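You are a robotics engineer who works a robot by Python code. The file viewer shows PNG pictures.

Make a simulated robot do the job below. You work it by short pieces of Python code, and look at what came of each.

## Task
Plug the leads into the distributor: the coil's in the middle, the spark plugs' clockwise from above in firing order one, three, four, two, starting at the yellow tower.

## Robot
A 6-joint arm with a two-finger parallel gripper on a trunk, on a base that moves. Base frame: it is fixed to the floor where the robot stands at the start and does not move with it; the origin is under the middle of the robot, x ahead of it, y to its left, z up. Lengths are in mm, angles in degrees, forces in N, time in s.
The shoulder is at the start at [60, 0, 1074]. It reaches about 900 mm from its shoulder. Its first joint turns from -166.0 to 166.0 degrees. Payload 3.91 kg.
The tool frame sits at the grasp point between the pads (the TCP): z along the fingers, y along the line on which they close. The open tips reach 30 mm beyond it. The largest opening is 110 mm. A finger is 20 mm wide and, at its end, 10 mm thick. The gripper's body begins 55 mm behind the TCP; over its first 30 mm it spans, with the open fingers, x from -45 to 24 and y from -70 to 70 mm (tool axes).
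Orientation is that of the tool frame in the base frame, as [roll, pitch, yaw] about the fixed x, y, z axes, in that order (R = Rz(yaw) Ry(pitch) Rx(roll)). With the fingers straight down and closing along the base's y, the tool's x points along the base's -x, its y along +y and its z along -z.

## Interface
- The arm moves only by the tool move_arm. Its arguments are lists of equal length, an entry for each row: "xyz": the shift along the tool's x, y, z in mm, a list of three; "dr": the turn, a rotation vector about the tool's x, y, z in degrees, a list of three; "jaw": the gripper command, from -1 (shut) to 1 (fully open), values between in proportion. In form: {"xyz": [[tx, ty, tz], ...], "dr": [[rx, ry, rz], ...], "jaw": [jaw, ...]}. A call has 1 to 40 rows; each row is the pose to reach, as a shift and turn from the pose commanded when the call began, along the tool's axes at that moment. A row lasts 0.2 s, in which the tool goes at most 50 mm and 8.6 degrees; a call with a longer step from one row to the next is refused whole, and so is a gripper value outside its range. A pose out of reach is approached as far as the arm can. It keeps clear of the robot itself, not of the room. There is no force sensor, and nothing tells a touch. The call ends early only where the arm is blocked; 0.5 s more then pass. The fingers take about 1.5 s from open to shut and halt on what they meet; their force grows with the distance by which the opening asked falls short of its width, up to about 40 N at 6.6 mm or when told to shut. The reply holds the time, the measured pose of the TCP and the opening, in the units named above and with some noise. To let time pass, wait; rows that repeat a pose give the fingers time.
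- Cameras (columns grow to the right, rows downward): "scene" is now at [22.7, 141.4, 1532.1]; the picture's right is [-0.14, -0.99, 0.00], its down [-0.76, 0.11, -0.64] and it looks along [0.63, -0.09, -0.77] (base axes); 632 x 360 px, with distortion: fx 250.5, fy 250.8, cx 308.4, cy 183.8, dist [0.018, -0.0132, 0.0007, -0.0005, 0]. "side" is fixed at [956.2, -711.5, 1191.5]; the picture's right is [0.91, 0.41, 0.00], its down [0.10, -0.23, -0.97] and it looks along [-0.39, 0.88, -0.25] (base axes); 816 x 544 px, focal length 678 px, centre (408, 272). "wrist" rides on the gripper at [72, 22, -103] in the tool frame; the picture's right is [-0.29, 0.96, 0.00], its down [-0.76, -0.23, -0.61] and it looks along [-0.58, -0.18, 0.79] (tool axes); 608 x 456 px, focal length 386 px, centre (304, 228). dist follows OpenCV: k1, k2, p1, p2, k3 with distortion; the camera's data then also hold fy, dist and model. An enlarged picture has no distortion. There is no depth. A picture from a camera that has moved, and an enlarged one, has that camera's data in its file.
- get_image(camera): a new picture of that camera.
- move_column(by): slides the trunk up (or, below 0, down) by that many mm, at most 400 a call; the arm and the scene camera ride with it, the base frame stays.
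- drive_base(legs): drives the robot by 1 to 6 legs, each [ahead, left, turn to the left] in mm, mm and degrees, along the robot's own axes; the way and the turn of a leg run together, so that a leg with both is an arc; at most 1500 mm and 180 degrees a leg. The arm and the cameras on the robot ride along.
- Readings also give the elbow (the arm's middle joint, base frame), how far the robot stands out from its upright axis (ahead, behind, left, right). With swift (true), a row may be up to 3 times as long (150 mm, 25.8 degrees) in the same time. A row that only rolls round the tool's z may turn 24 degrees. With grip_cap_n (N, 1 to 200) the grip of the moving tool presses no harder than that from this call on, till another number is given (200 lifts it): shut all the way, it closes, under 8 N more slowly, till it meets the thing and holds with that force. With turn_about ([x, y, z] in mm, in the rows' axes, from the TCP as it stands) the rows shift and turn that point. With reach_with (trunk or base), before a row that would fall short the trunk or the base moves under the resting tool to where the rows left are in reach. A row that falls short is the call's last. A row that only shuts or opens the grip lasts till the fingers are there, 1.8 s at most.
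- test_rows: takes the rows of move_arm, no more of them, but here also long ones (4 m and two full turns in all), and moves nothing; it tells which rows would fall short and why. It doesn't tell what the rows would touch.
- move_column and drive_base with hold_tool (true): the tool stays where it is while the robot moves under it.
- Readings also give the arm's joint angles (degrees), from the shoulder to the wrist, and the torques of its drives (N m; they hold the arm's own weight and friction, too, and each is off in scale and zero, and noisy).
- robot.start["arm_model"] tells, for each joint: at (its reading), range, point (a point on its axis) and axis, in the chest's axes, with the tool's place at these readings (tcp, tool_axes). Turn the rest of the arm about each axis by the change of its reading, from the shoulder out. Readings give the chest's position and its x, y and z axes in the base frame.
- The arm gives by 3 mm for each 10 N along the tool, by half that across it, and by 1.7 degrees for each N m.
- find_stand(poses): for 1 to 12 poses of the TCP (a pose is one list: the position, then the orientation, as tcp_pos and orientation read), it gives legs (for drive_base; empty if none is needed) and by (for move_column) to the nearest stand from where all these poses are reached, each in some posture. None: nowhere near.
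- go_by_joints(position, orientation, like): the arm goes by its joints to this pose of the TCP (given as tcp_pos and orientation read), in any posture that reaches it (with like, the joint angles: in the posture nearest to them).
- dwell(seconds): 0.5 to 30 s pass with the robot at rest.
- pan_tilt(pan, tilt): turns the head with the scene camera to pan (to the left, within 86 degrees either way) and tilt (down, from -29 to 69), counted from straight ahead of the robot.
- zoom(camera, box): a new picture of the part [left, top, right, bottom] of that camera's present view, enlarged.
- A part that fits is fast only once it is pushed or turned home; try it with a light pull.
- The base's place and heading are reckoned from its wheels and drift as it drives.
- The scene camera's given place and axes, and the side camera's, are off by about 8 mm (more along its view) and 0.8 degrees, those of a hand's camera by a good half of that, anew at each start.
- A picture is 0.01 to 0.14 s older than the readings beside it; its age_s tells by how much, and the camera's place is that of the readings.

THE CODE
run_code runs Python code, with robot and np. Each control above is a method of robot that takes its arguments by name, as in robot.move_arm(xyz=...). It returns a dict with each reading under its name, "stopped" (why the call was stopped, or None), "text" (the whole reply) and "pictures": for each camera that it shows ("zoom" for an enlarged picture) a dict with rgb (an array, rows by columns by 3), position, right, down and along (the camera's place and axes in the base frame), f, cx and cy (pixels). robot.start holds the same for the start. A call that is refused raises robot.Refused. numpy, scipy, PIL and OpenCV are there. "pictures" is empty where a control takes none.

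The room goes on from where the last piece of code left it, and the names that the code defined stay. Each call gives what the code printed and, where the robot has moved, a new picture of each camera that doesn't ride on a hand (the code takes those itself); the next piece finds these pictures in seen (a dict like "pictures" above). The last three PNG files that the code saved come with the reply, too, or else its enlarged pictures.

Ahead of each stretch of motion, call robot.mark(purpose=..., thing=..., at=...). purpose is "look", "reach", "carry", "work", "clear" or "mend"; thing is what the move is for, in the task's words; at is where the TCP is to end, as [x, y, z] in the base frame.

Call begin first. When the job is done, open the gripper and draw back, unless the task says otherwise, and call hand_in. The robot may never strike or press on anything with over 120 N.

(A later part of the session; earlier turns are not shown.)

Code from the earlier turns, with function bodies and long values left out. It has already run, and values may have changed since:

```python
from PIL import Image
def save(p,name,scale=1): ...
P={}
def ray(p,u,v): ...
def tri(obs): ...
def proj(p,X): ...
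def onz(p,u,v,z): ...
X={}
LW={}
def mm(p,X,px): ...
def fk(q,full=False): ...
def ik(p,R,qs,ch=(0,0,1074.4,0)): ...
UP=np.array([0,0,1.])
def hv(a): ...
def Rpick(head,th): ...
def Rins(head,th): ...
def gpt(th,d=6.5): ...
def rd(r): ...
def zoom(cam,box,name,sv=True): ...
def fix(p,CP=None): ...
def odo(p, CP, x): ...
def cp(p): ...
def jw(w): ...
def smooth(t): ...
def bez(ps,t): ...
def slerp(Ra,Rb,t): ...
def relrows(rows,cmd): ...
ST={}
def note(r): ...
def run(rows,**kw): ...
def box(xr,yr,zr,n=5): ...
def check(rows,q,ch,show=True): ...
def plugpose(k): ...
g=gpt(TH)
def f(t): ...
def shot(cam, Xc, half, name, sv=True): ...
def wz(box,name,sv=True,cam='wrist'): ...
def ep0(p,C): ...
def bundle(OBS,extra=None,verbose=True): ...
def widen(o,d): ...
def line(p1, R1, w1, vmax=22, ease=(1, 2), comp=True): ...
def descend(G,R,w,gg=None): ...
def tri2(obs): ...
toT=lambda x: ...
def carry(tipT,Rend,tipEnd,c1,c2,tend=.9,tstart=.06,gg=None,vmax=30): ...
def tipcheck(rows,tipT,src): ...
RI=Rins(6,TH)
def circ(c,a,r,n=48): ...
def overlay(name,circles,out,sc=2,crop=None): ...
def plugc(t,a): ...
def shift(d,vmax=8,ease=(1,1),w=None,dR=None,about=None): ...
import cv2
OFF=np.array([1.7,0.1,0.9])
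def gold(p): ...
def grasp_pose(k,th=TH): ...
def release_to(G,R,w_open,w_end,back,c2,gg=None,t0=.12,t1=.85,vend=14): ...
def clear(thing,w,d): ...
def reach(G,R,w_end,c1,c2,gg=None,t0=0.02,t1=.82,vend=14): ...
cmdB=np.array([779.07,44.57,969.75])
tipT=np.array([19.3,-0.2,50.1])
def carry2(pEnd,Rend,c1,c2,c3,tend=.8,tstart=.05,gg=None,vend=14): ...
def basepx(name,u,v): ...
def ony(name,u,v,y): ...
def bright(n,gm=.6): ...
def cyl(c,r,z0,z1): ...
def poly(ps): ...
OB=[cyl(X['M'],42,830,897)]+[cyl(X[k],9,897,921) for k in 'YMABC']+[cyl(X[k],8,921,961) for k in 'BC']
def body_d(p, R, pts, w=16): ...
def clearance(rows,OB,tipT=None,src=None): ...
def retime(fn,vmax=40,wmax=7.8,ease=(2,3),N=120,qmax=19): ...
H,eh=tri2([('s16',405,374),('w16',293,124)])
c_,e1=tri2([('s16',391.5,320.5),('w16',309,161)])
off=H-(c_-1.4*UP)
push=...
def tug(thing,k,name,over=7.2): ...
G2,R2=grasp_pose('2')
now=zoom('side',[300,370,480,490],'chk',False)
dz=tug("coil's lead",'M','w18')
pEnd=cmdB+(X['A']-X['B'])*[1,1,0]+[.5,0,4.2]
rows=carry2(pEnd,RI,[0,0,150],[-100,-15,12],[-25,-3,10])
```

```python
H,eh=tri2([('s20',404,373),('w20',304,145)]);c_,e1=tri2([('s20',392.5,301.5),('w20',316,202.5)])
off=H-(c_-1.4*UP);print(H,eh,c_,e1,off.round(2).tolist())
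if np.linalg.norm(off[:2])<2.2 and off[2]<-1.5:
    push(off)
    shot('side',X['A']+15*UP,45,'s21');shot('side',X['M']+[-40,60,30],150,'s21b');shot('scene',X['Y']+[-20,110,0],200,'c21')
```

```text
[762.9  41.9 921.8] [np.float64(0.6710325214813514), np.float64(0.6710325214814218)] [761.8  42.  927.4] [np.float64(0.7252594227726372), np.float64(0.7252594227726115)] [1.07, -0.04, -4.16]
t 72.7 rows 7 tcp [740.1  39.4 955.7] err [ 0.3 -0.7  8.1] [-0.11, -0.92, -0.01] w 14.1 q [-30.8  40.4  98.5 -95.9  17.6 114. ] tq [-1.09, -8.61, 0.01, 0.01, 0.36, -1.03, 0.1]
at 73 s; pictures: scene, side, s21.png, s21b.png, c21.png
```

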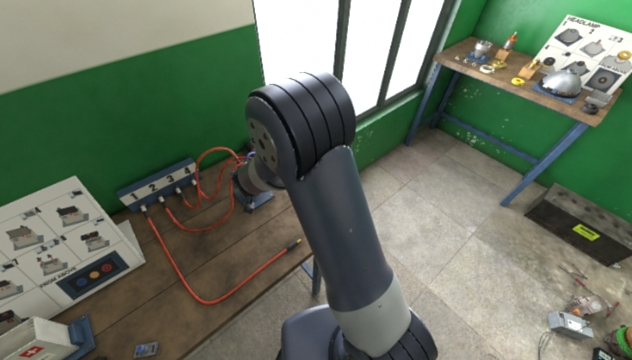

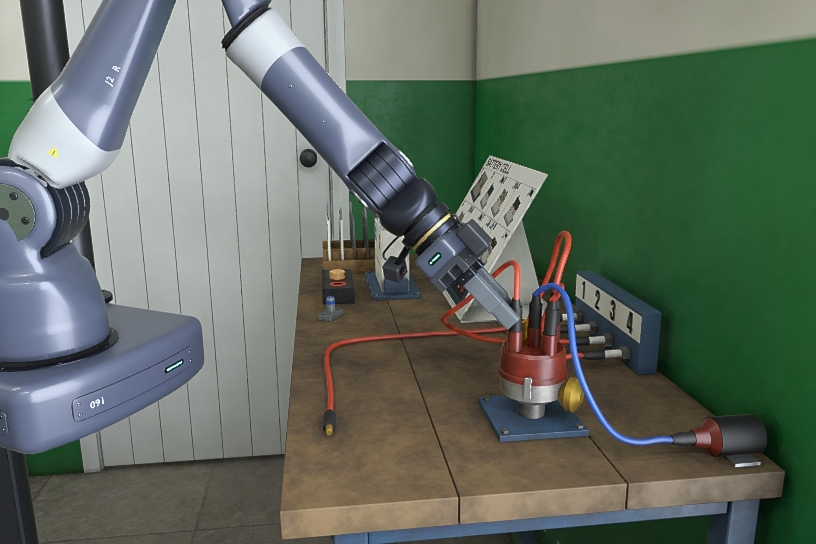

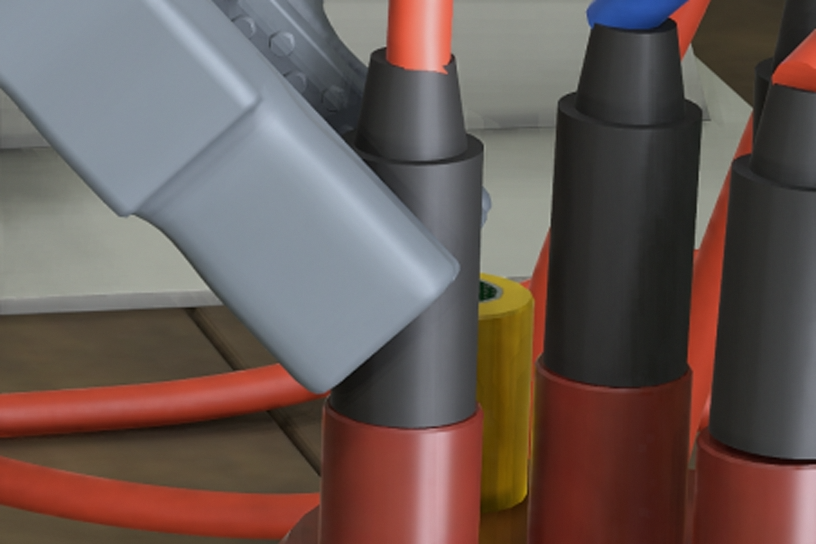

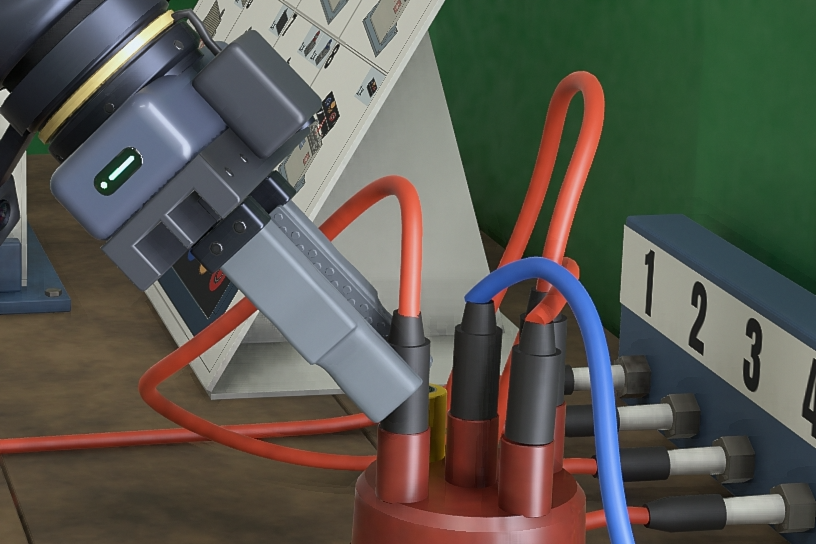

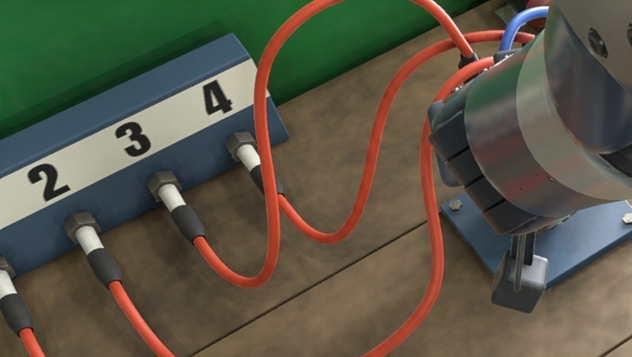

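```python
def curve3d(na,ca,nb,cb):
    pa_,pb_=cp(P[na]),cp(P[nb]);cb=np.array(cb,float);cbd=np.concatenate([np.linspace(a,b,25) for a,b in zip(cb[:-1],cb[1:])])
    out=[]
    for u,v in ca:
        o,d=ray(pa_,u,v);best=(1e9,)
        for uu,vv in cbd:
            o2,d2=ray(pb_,uu,vv);n=np.cross(d,d2);e=abs((o2-o)@n)/np.linalg.norm(n)
            if e<best[0]: best=(e,uu,vv)
        out.append((tri([(pa_,u,v),(pb_,best[1],best[2])])[0],best[0]))
    return out
c2=curve3d('s21b',[(405,190),(385,183),(330,225),(250,305),(200,342),(160,372)],'c21',[(492,62),(462,74),(440,98),(427,135),(427,180),(437,235),(435,285),(415,320),(372,355)])
for x,e in c2: print(x,round(e,1))
dz=tug('spark plug lead 2','A','w22',over=8.4);print('rise',dz)
G1,R1=grasp_pose('1');print(G1)
now=zoom('side',[300,370,480,490],'chk',False);print(gold(now))
cmd_keep=ST['cmd'];jaw_keep=ST['jaw']
ST['cmd']=(cmd_keep[0]+[-28,-3,16],cmd_keep[1]);ST['jaw']=25
L2=poly([[763,42,962],[760,55,985]]+[x for x,e in c2]+[[660,270,860],[700,330,830]])
rows=reach(G1,R1,30,[-65,-20,15],[0,5,150]);check(rows,ST['q'],ST['ch']);clearance(rows,[L2])
ST['cmd']=cmd_keep;ST['jaw']=jaw_keep
```

```text
[748.8  84.7 991.9] 0.3
[740.3  89.6 992.6] 0.1
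[715.2 108.5 970.5] 0.1
[684.2 110.8 935.8] 0.5
[664.2 112.5 918.7] 0.0
[643.8 123.9 900.8] 0.2
t 73.3 rows 2 tcp [741.9  40.  955.3] err [ 2.1 -0.1 -0.7] [-0.22, 0.08, 0.19] w 14.1 q [-30.6  40.1  98.2 -91.7  17.1 109.5] tq [0.8, -19.02, -0.04, -6.66, -0.48, 0.33, 0.14]
rise -0.40000000000009095
[556.9 -53.9 807.3]
[[133.6, 274.1]]
n 22 ikerr 0.0 body-cap 89 body-table 32 qmin [-49.   26.  104.6 -85.4  18.1 -26.1] qmax [-32.5  56.  110.1 -37.5  55.9 101.9] dqmax [ 1.5  4.7  0.7 12.4  3.2 18.3]
[723.9  35.7 960.9] body 73 fing 35
[712.3  31.3 962.3] body 81 fing 47
[699.4  25.8 963.1] body 92 fing 60
[685.7  19.6 962.9] body 103 fing 69
[672.   13.1 961.8] body 111 fing 79
[658.4   6.3 959.7] body 120 fing 90
[645.3  -0.5 956.7] body 127 fing 101
[632.7  -7.2 952.6] body 132 fing 113
[620.9 -13.7 947.5] body 135 fing 126
[610.  -19.9 941.5] body 136 fing 139
[600.  -25.7 934.5] body 135 fing 148
[591.  -31.  926.6] body 132 fing 150
[583.2 -35.8 917.8] body 128 fing 150
[576.5 -40.  908.3] body 124 fing 150
[570.9 -43.6 898. ] body 113 fing 148
[566.3 -46.6 887.1] body 101 fing 146
[562.8 -49.1 875.6] body 94 fing 142
[560.3 -50.9 863.7] body 89 fing 140
[557.6 -53.1 840.2] body 88 fing 141
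[557.  -53.7 823.5] body 89 fing 144
[556.9 -53.9 812.7] body 89 fing 146
[556.9 -53.9 807.3] body 89 fing 148
at 73 s; pictures: scene, side, w22.png
```

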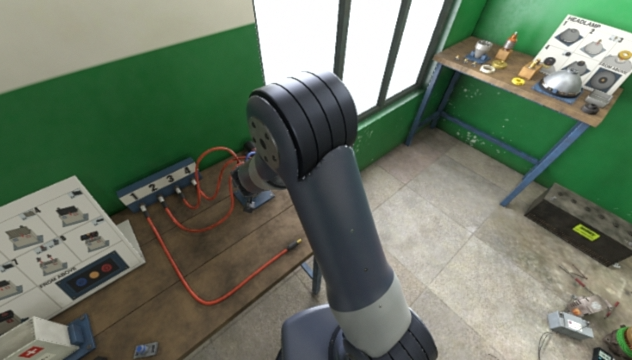

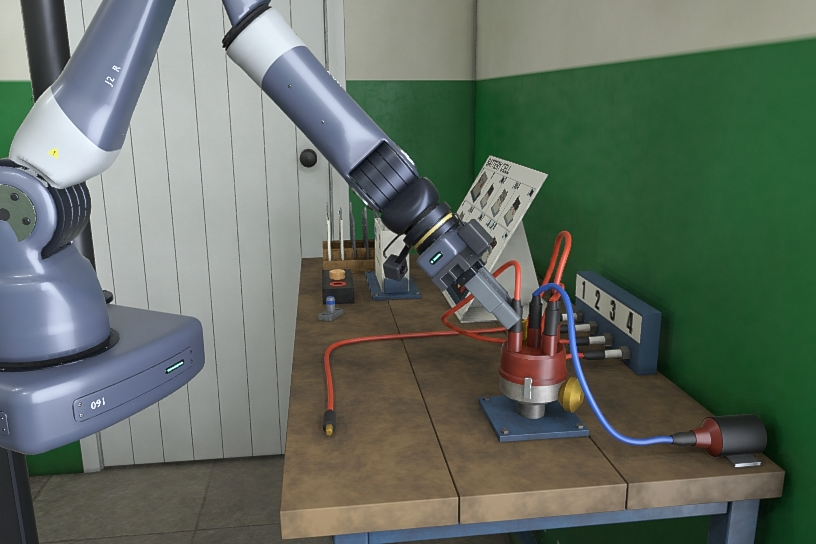

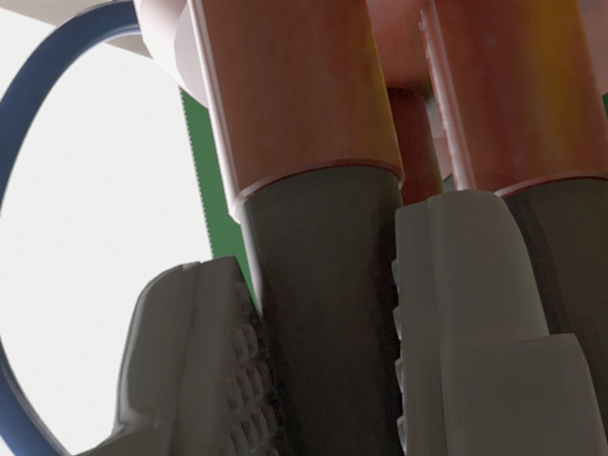

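```python
r=clear('spark plug lead 2',25,[-28,-3,16])
if not r['stopped']:
    rows=reach(G1,R1,30,[-65,-20,15],[0,5,150])
    robot.mark(purpose='reach',thing='spark plug lead 1',at=(G1-R1@g).round(1).tolist())
    rows.append((rows[-1][0],rows[-1][1],0));run(rows)
    wz([220,100,400,260],'w23');shot('side',X['M']+[-40,60,30],150,'s23b');shot('scene',X['Y']+[-20,70,0],200,'c23')
```

```text
t 74.6 rows 3 tcp [713.8  36.5 972.5] err [ 2.  -0.6  0.5] [-0.07, -0.01, 0.13] w 25.3 q [-32.3  35.2 102.9 -90.2  18.1 109.2] tq [0.37, -15.52, 0.03, -5.65, -0.22, 0.24, 0.02]
t 79.9 rows 23 tcp [550.1 -42.  828.1] err [ 1.9 -0.3 -0.1] [-0.26, -0.15, -0.02] w 14.5 q [-48.9  55.9 106.5 -57.   53.  -20.8] tq [0.6, -17.57, 0.05, -1.41, -0.25, 0.85, 0.01]
at 80 s; pictures: scene, side, w23.png, s23b.png, c23.png
```

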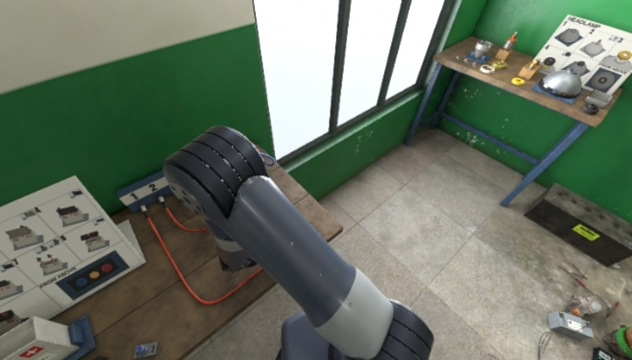

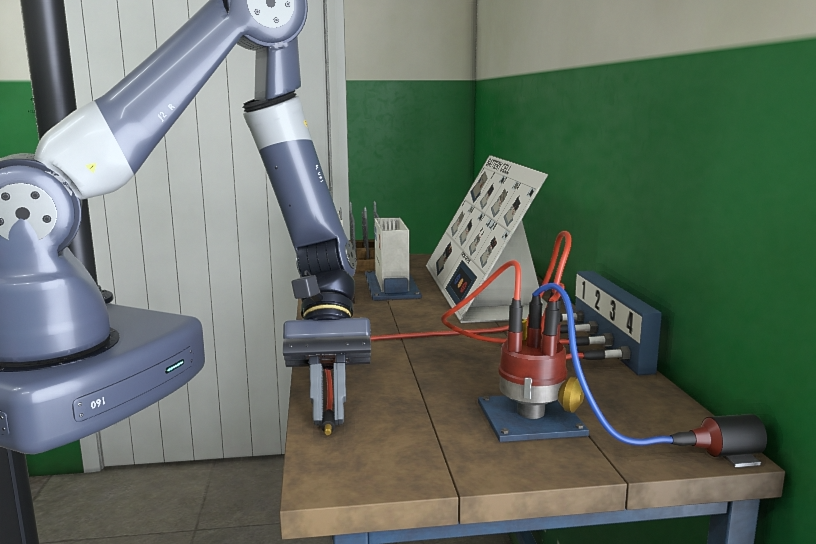

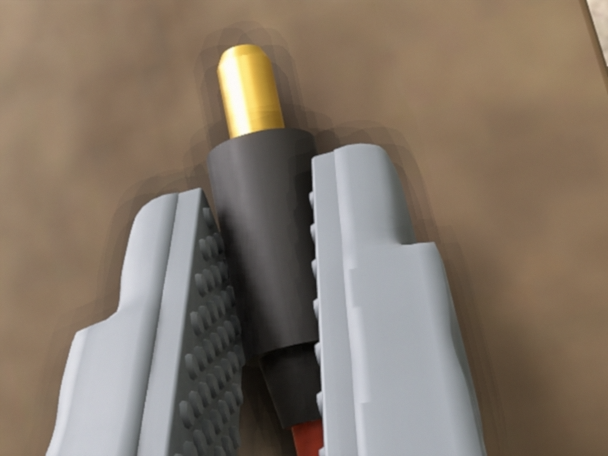

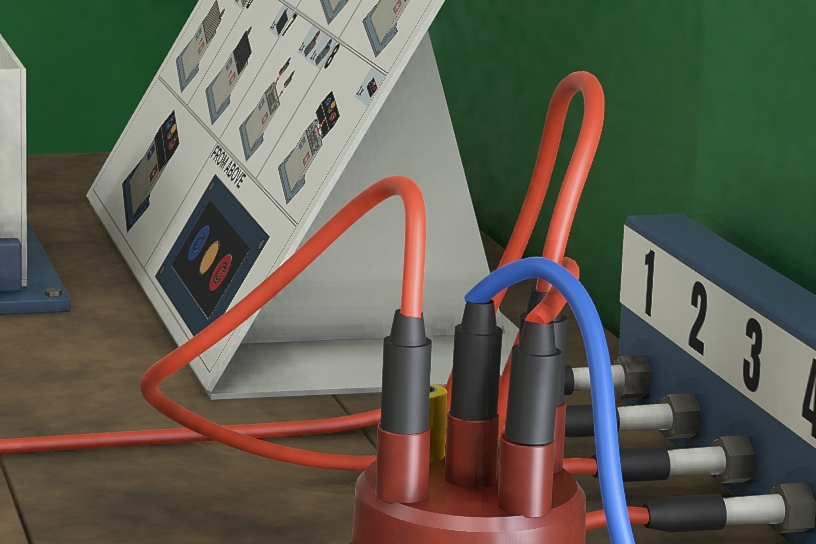

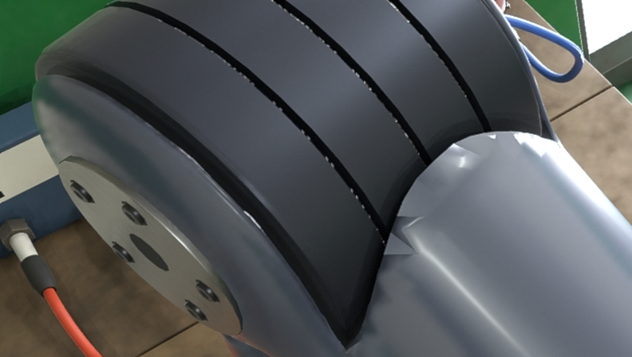

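```python
OB.append(cyl(X['A'],8,921,961))
pEnd=cmdB+(X['Y']-X['B'])*[1,1,0]+[1.2,-.2,3.6]
rows=carry2(pEnd,RI,[0,0,150],[-110,-20,12],[-35,-3,10]);check(rows,ST['q'],ST['ch']);clearance(rows[-8:],OB,tipT,LW['1'][0])
robot.mark(purpose='carry',thing='spark plug lead 1',at=(pEnd+OFF-18.5*UP).round(1).tolist())
run(rows)
shot('side',X['Y']+30*UP,55,'s24');shot('wrist',X['Y']+8*UP,25,'w24');bright('w24',.7);shot('side',X['M']+[-40,60,30],150,'s24b')
```

```text
n 24 ikerr 0.0 body-cap 61 body-table 44 qmin [-48.9  29.2  94.5 -82.4  21.1 -24.3] qmax [-35.6  54.1 108.4 -35.5  54.7 105.5] dqmax [ 1.3  4.7  2.5 10.7  3.1 17.2]
[692.7  62.5 965.7] body 122 fing 51 tip [689.4  53.  932.2] pin 58 boot 57 chord 377
[703.   67.5 966.1] body 117 fing 43 tip [700.5  61.2 931.8] pin 49 boot 49 chord 374
[712.9  71.8 966.1] body 111 fing 35 tip [711.6  68.7 931.3] pin 37 boot 41 chord 371
[722.6  75.4 965.7] body 105 fing 29 tip [722.6  75.2 930.7] pin 25 boot 32 chord 369
[735.6  79.3 964.5] body 94 fing 21 tip [735.6  79.1 929.5] pin 12 boot 24 chord 366
[746.9  81.6 962.7] body 85 fing 17 tip [747.   81.4 927.8] pin 4 boot 19 chord 364
[754.5  82.7 961.1] body 78 fing 10 tip [754.5  82.5 926.2] pin 3 boot 17 chord 363
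[758.2  83.1 960.1] body 75 fing 7 tip [758.3  82.9 925.2] pin 5 boot 14 chord 362
t 85.1 rows 24 tcp [735.9  79.7 972.8] err [ 1.  -1.  -0.6] [-0.14, -0.01, -0.14] w 14.5 q [-35.7  39.6  94.2 -76.4  21.1  97.3] tq [0.03, -18.0, -0.04, -5.99, -0.43, 0.03, 0.13]
at 89 s; pictures: scene, side, s24.png, w24.png, s24b.png
```

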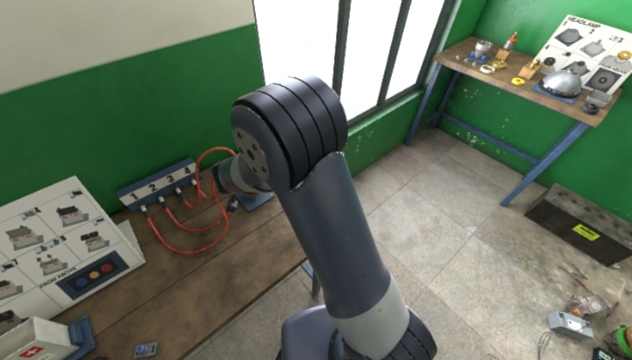

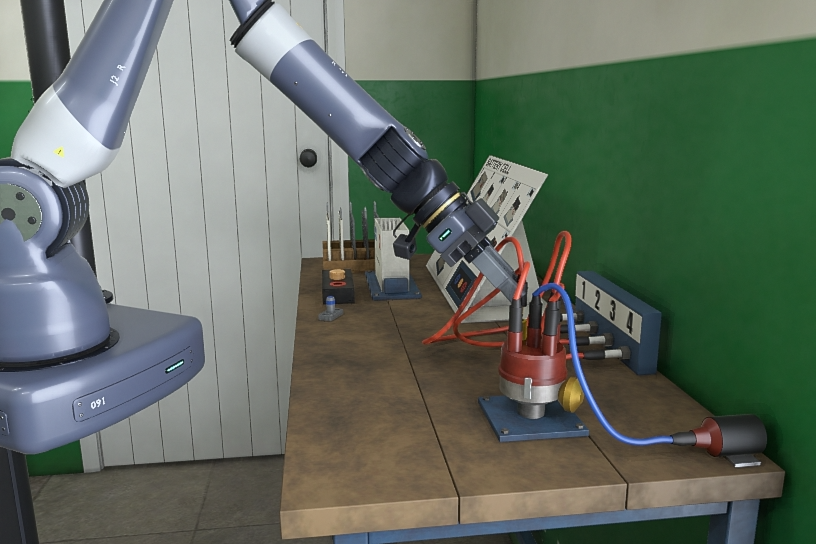

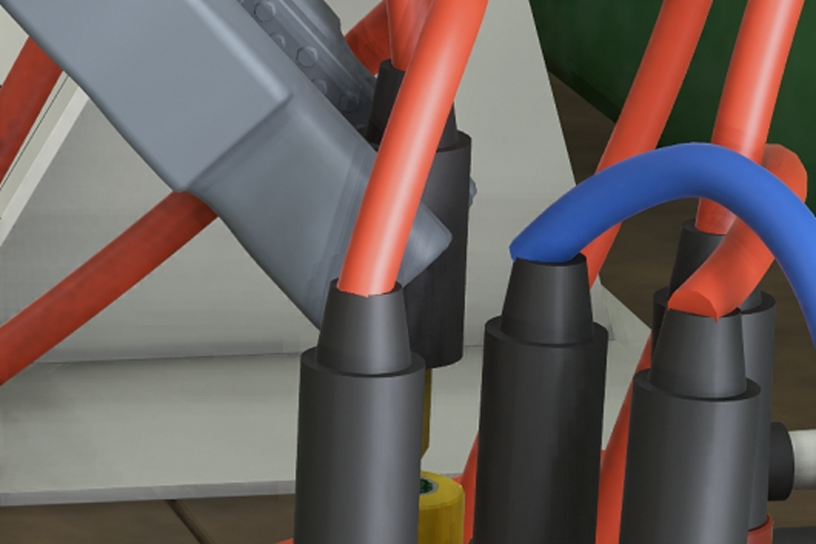

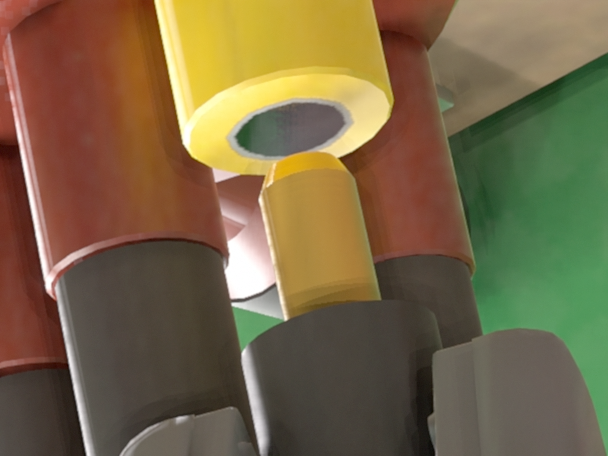

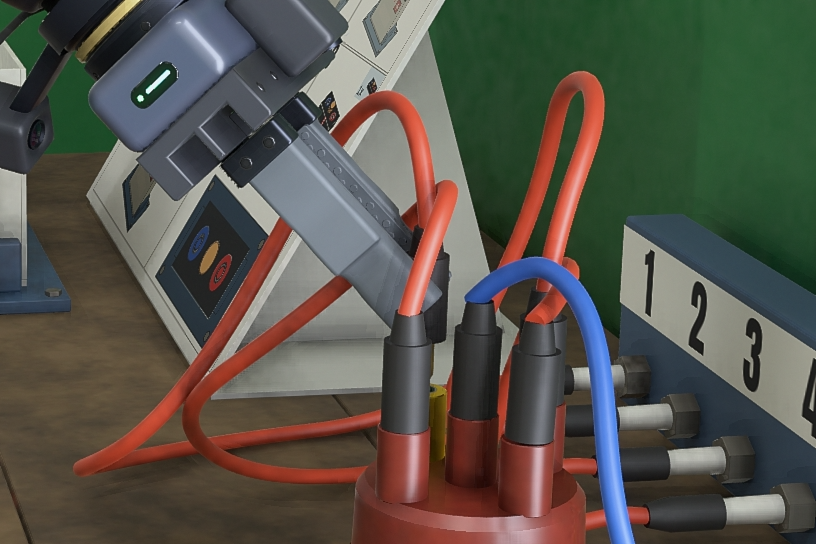

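```python
p=shot('side',X['Y']+8*UP,30,'s24a')
Hh,eh=tri2([('s_top',273,134),('w24',291,130)]);print(Hh,eh,proj(cp(p),Hh),p['f']/((Hh-cp(p)['position'])@cp(p)['along']))
```

```text
[758.1  82.2 921.3] [np.float64(0.14461713420820935), np.float64(0.1446171342083535)] [404. 370.] 12.710192685036825
at 93 s; pictures: s24a.png
```

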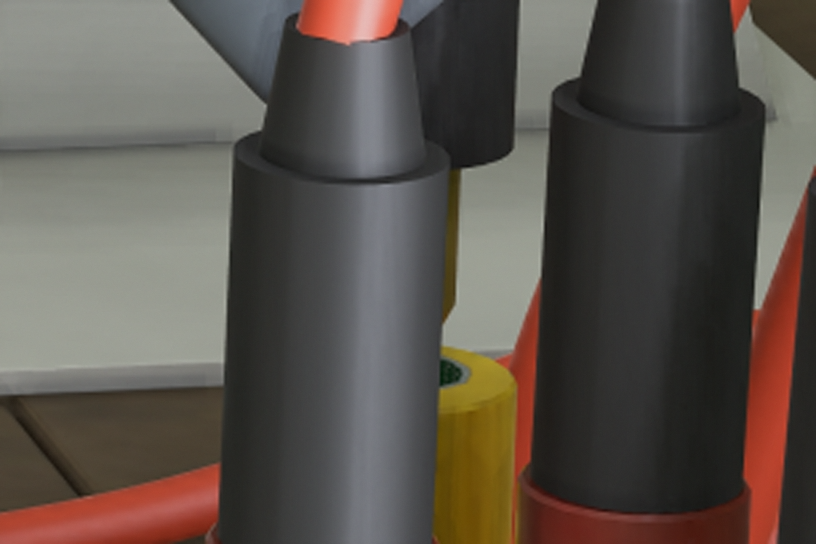

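```python
H,eh=tri2([('s24a',403.5,370.5),('w24',291,130)]);c_,e1=tri2([('s24a',404,301.5),('w24',307.5,187.5)])
off=H-(c_-1.4*UP);print(H,eh,c_,e1,off.round(2).tolist())
if np.linalg.norm(off[:2])<2.2 and off[2]<-1.5:
    push(off)
    shot('side',X['Y']+15*UP,45,'s25');shot('wrist',X['Y']+2*UP,35,'w25');bright('w25');shot('side',X['M']+[-40,60,30],150,'s25b')
```

```text
[758.   82.2 921.2] [np.float64(0.04512798827066773), np.float64(0.045127988270670445)] [757.7  82.6 926.7] [np.float64(0.13210198316135488), np.float64(0.1321019831610384)] [0.31, -0.42, -4.05]
t 97.5 rows 7 tcp [736.8  79.5 954.5] err [ 1.6 -0.8  7.4] [0.0, -0.7, 0.03] w 14.5 q [-35.8  42.2  94.8 -86.6  20.9 108.1] tq [-0.69, -8.74, -0.06, -0.82, 0.41, -0.76, 0.11]
at 98 s; pictures: scene, side, s25.png, w25.png, s25b.png
```

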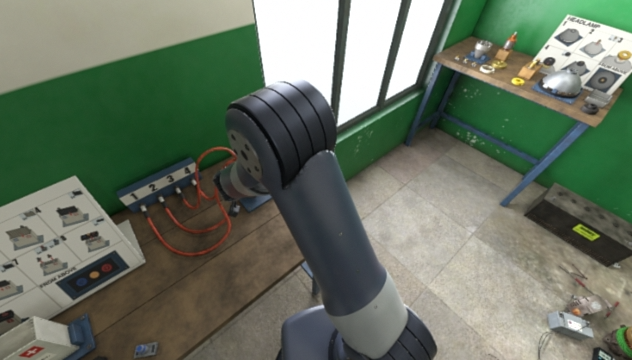

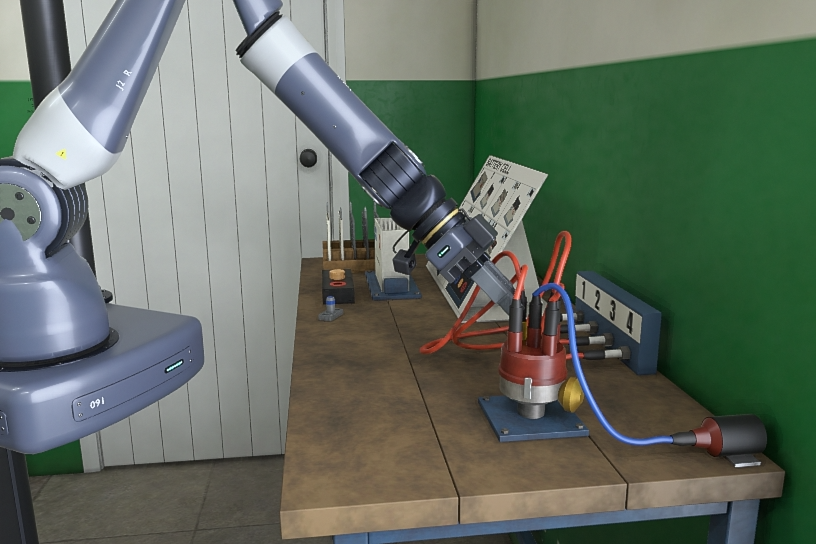

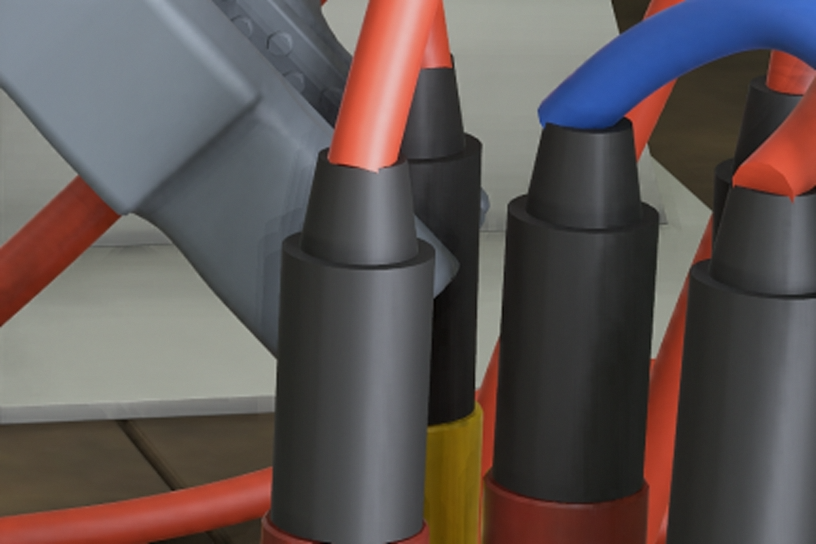

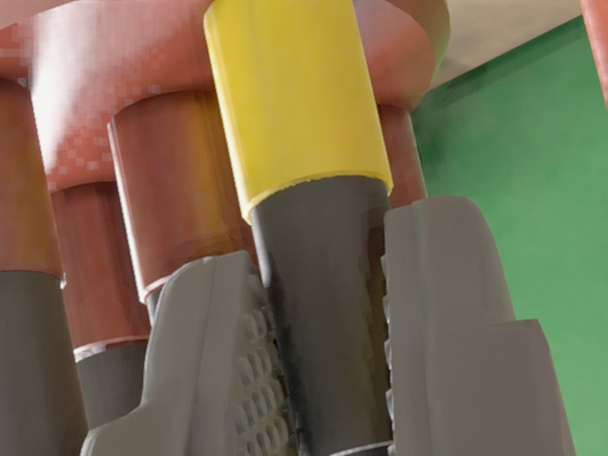

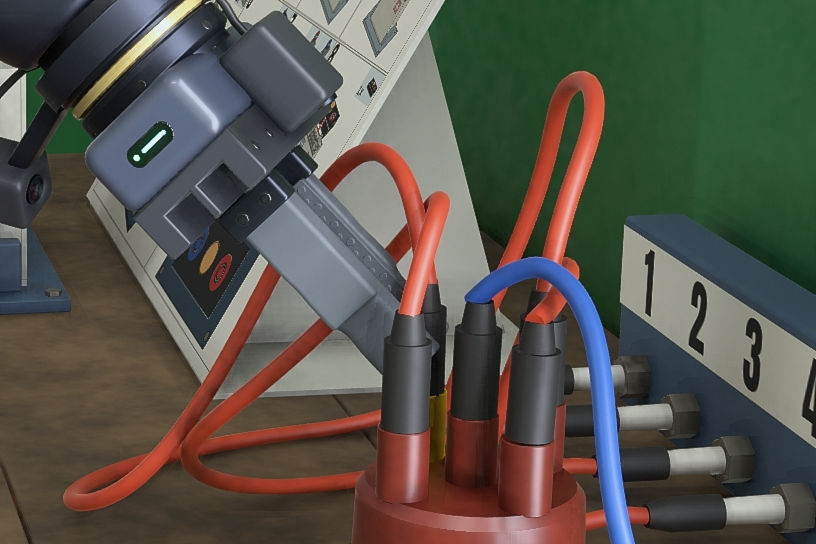

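```python
dz=tug('spark plug lead 1','Y','w26',over=7.9);print('rise',dz)
shot('side',X['B']+15*UP,45,'s26')
a=P['s8']['rgb'][:,260:560];b=P['s26']['rgb'][:,260:560]
Image.fromarray(np.hstack([a,b])).resize((1200,1088),Image.LANCZOS).save('cmp.png')
print(P['s8']['cx'],P['s26']['cx'],P['s8']['cy'],P['s26']['cy'])
```

```text
t 98.2 rows 2 tcp [737.2  79.6 954.8] err [ 2.  -0.7 -0.2] [-0.2, -0.12, -0.01] w 14.5 q [-35.7  41.9  94.7 -83.9  20.7 105.3] tq [-0.01, -18.02, -0.01, -5.51, -0.2, -0.13, 0.1]
rise 0.2999999999999545
-1111.9 -1111.9 -255.1 -255.1
at 98 s; pictures: scene, side, w26.png, s26.png, cmp.png
```

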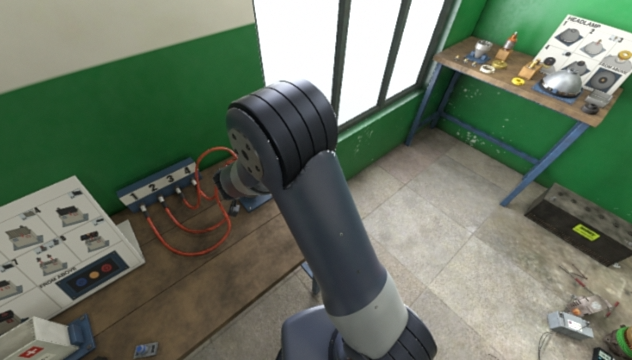

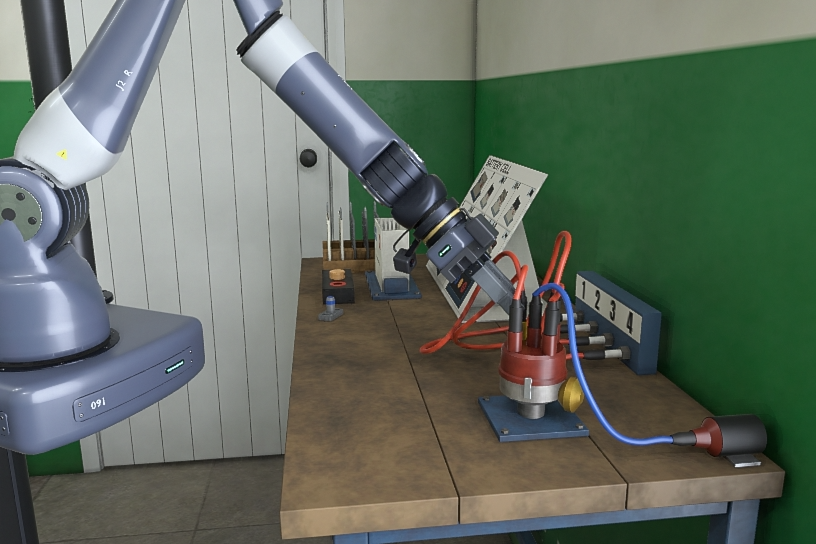

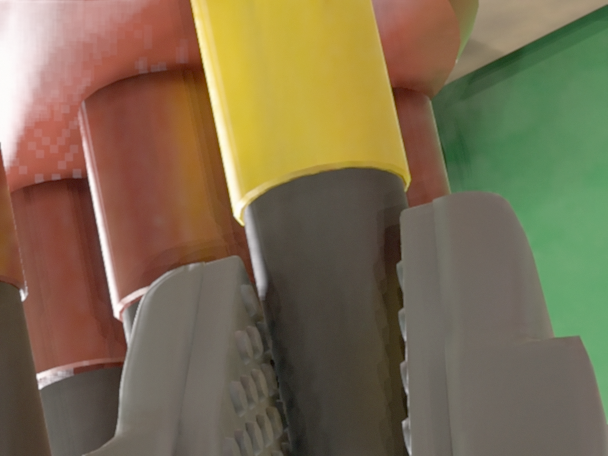

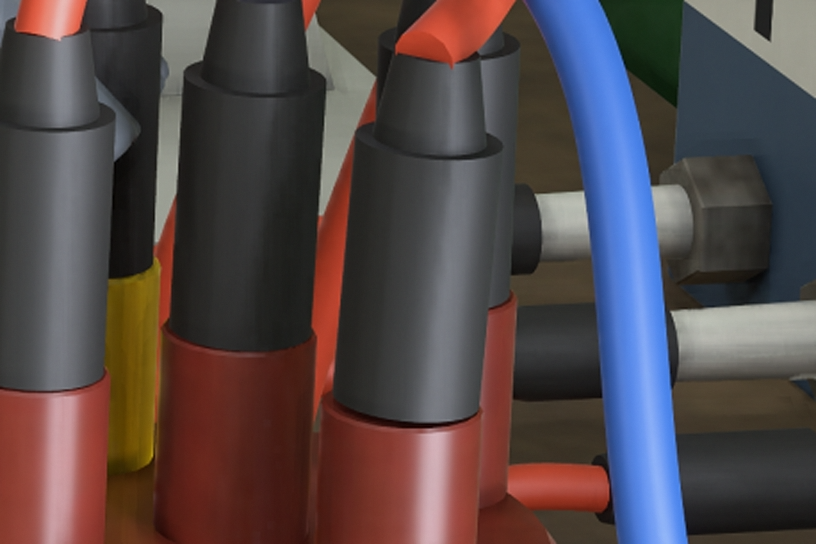

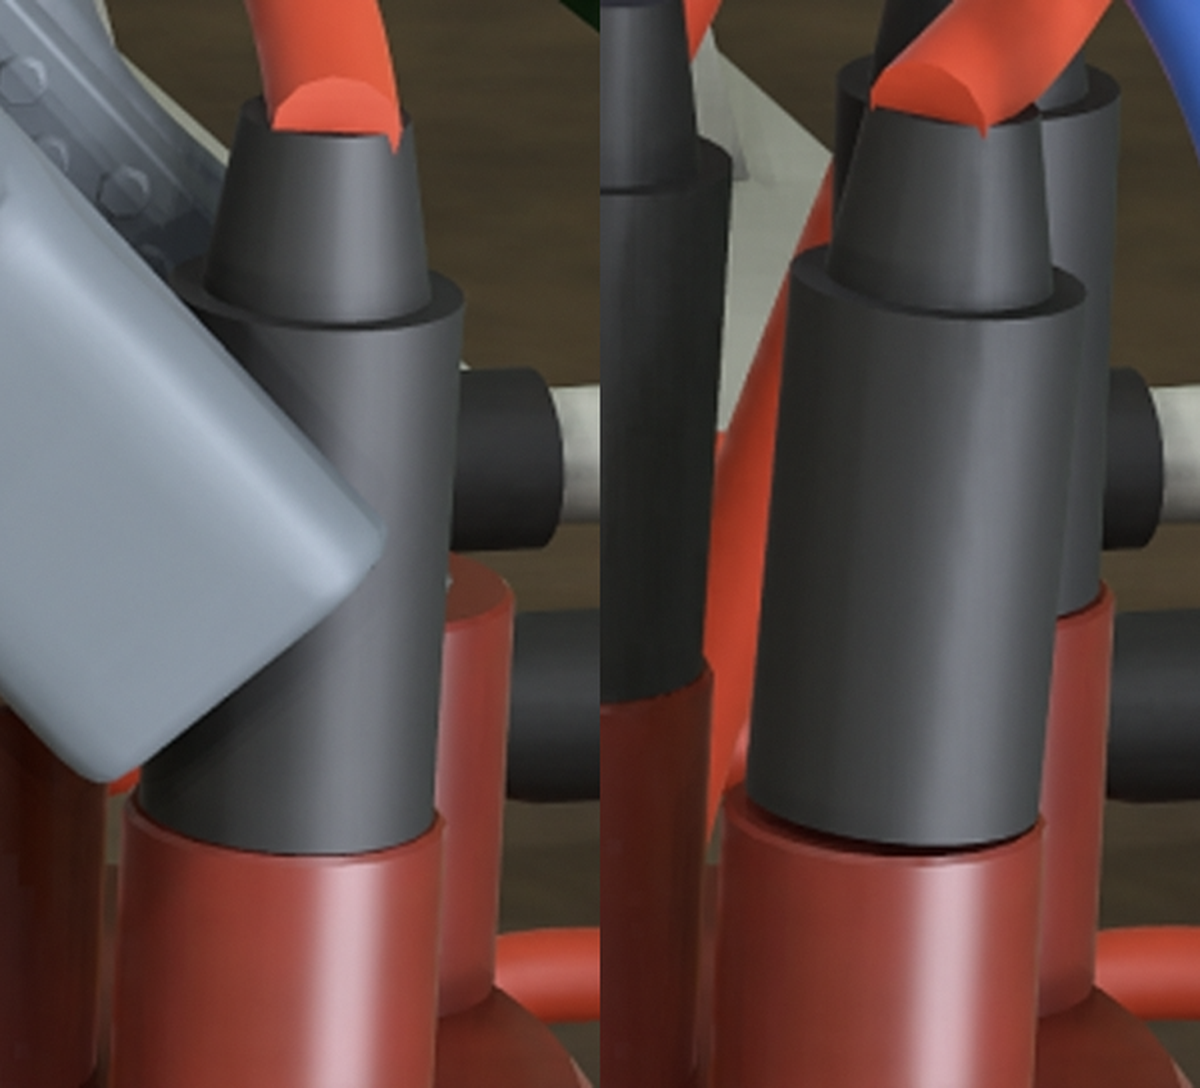

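```python
pa,Ra=ST['cmd'];pb=pa+[-150,-70,110]
robot.mark(purpose='clear',thing='spark plug lead 1',at=pb.round(1).tolist())
rows=[(pa,Ra,25)]+retime(lambda t:(bez([pa,pa+[-55,-6,33],pa+[-105,-25,70],pb],t),Ra,25+85*smooth((t-.5)/.5)),vmax=lambda t:16 if t<.2 else 30,ease=(2,2),N=40)
check(rows,ST['q'],ST['ch']);run(rows)
shot('side',X['M']+10*UP,55,'s27');shot('scene',X['M']+[-30,130,0],280,'c27');shot('wrist',X['M']+10*UP,75,'w27');bright('w27',.7)
```

```text
n 11 ikerr 0.0 body-cap 48 body-table 141 qmin [-42.    8.1  94.7 -84.1  20.5  87.6] qmax [-35.4  42.  119.7 -63.4  27.7 105.9] dqmax [1.3 5.2 3.7 4.1 1.  4.3]
t 101.1 rows 11 tcp [ 586.1    8.2 1067.2] err [ 0.9 -2.1  2.2] [-0.06, -0.11, 0.33] w 110.1 q [-41.8   7.9 119.6 -63.   27.5  86.9] tq [-0.36, -7.88, -0.03, -6.38, -0.33, -0.01, 0.07]
at 101 s; pictures: scene, side, s27.png, c27.png, w27.png
```

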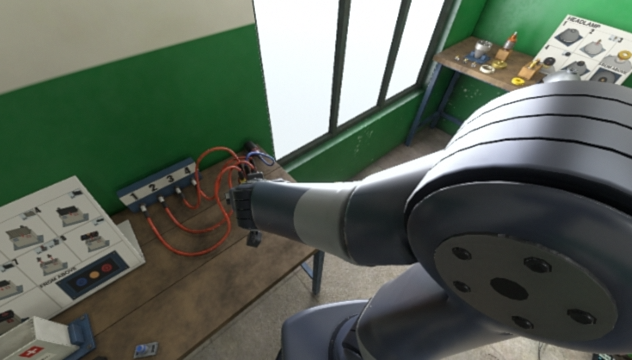

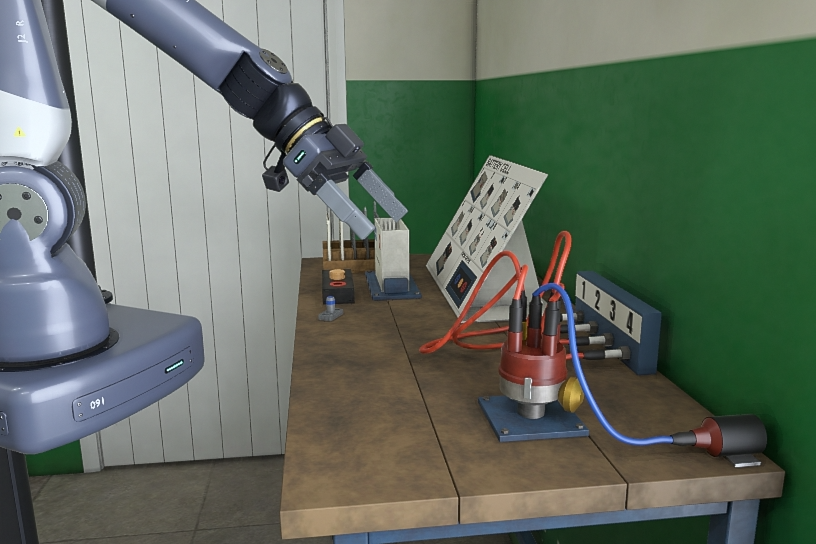

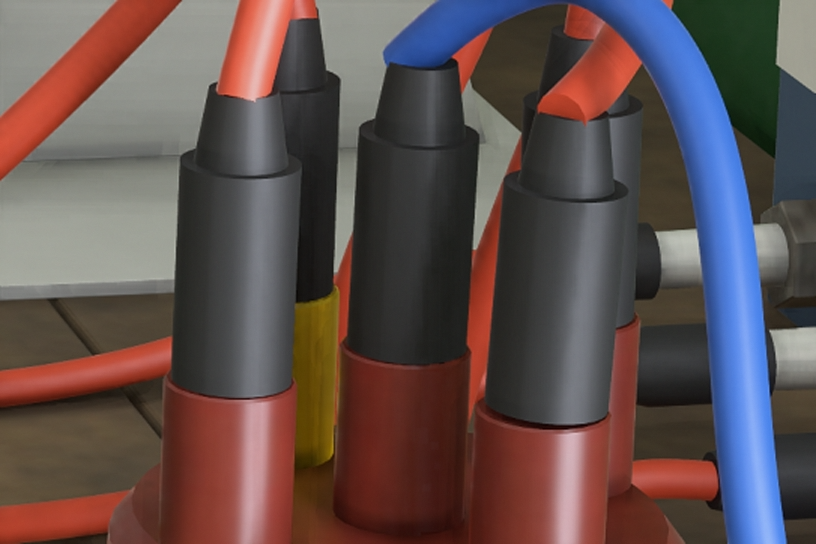

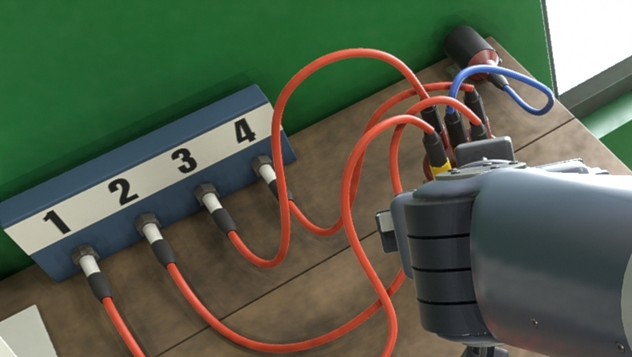

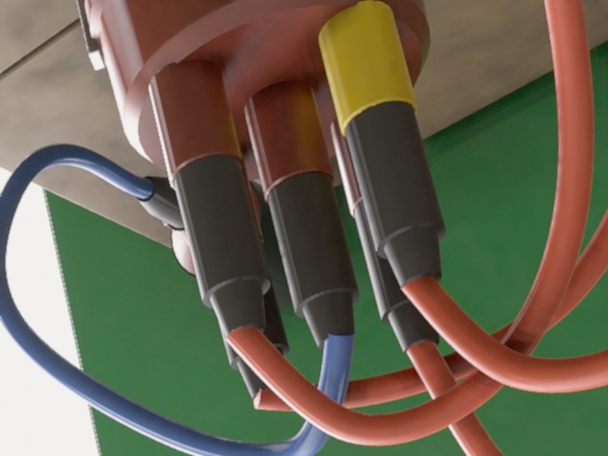

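```python
wf=dict(P['w10']);wf.update(f=386.1*1.5,cx=304*1.5,cy=228*1.5);P['w10f']=wf
fa,e=tri2([('w10f',300.5,203),('s10',376,504)]);ri,e2=tri2([('w10f',326.5,303),('s10',390,313)])
print(fa,ri,e,e2,'lean deg',np.degrees((ri-fa)[:2]/(ri-fa)[2]))
# same patch of the side view at several times
def patch(name,c,half=14,S=16):
    p=cp(P[name]);uv=proj(p,c);s=p['f']/((c-p['position'])@p['along'])
    M=np.array([[s/S,0,uv[0]-half*s],[0,s/S,uv[1]-28*s]])
    return cv2.warpAffine(P[name]['rgb'],M,(2*half*S,56*S),flags=cv2.INTER_CUBIC|cv2.WARP_INVERSE_MAP)
c=X['B']+18*UP
ims=[patch(n,c,12,11) for n in['s9b','s10','s14','s18','s27']]
im=np.hstack(ims).copy()
Image.fromarray(im).save('hist.png')
```

```text
[803.8  46.6 920.9] [804.4  48.7 951.6] [np.float64(0.24883859239095246), np.float64(0.24883859239104375)] [np.float64(0.355243393272831), np.float64(0.3552433932727985)] lean deg [1.1 4. ]
at 101 s; pictures: hist.png
```

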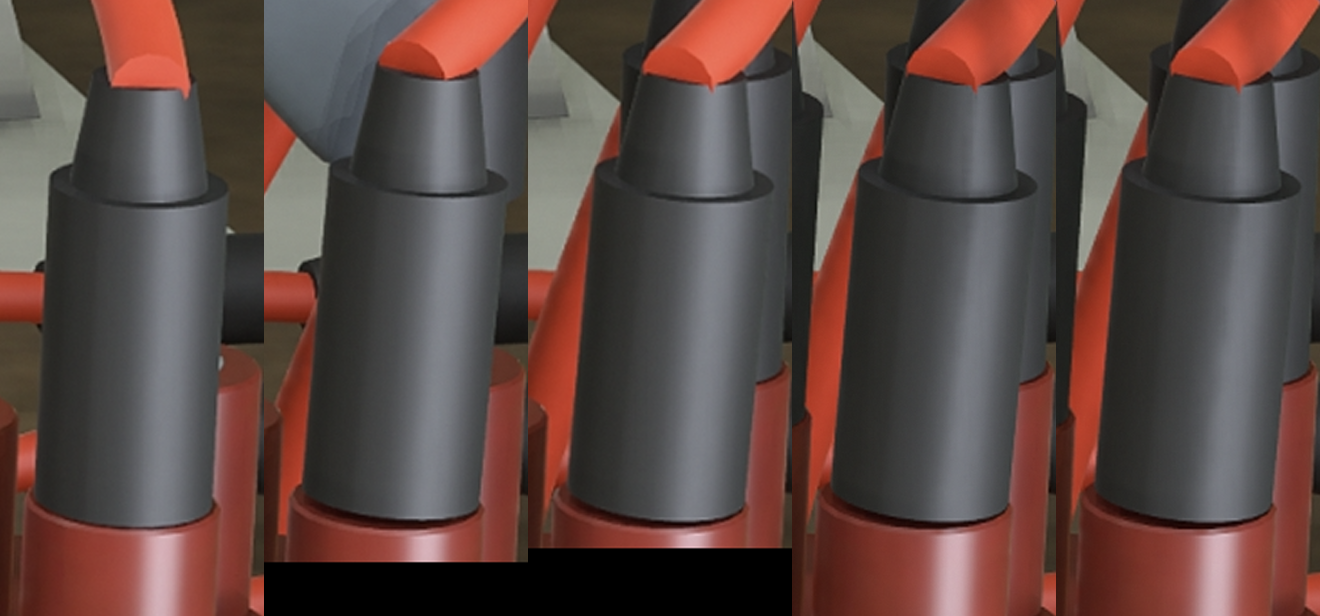

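Request:
hand_in()

```text
Handed in.
```

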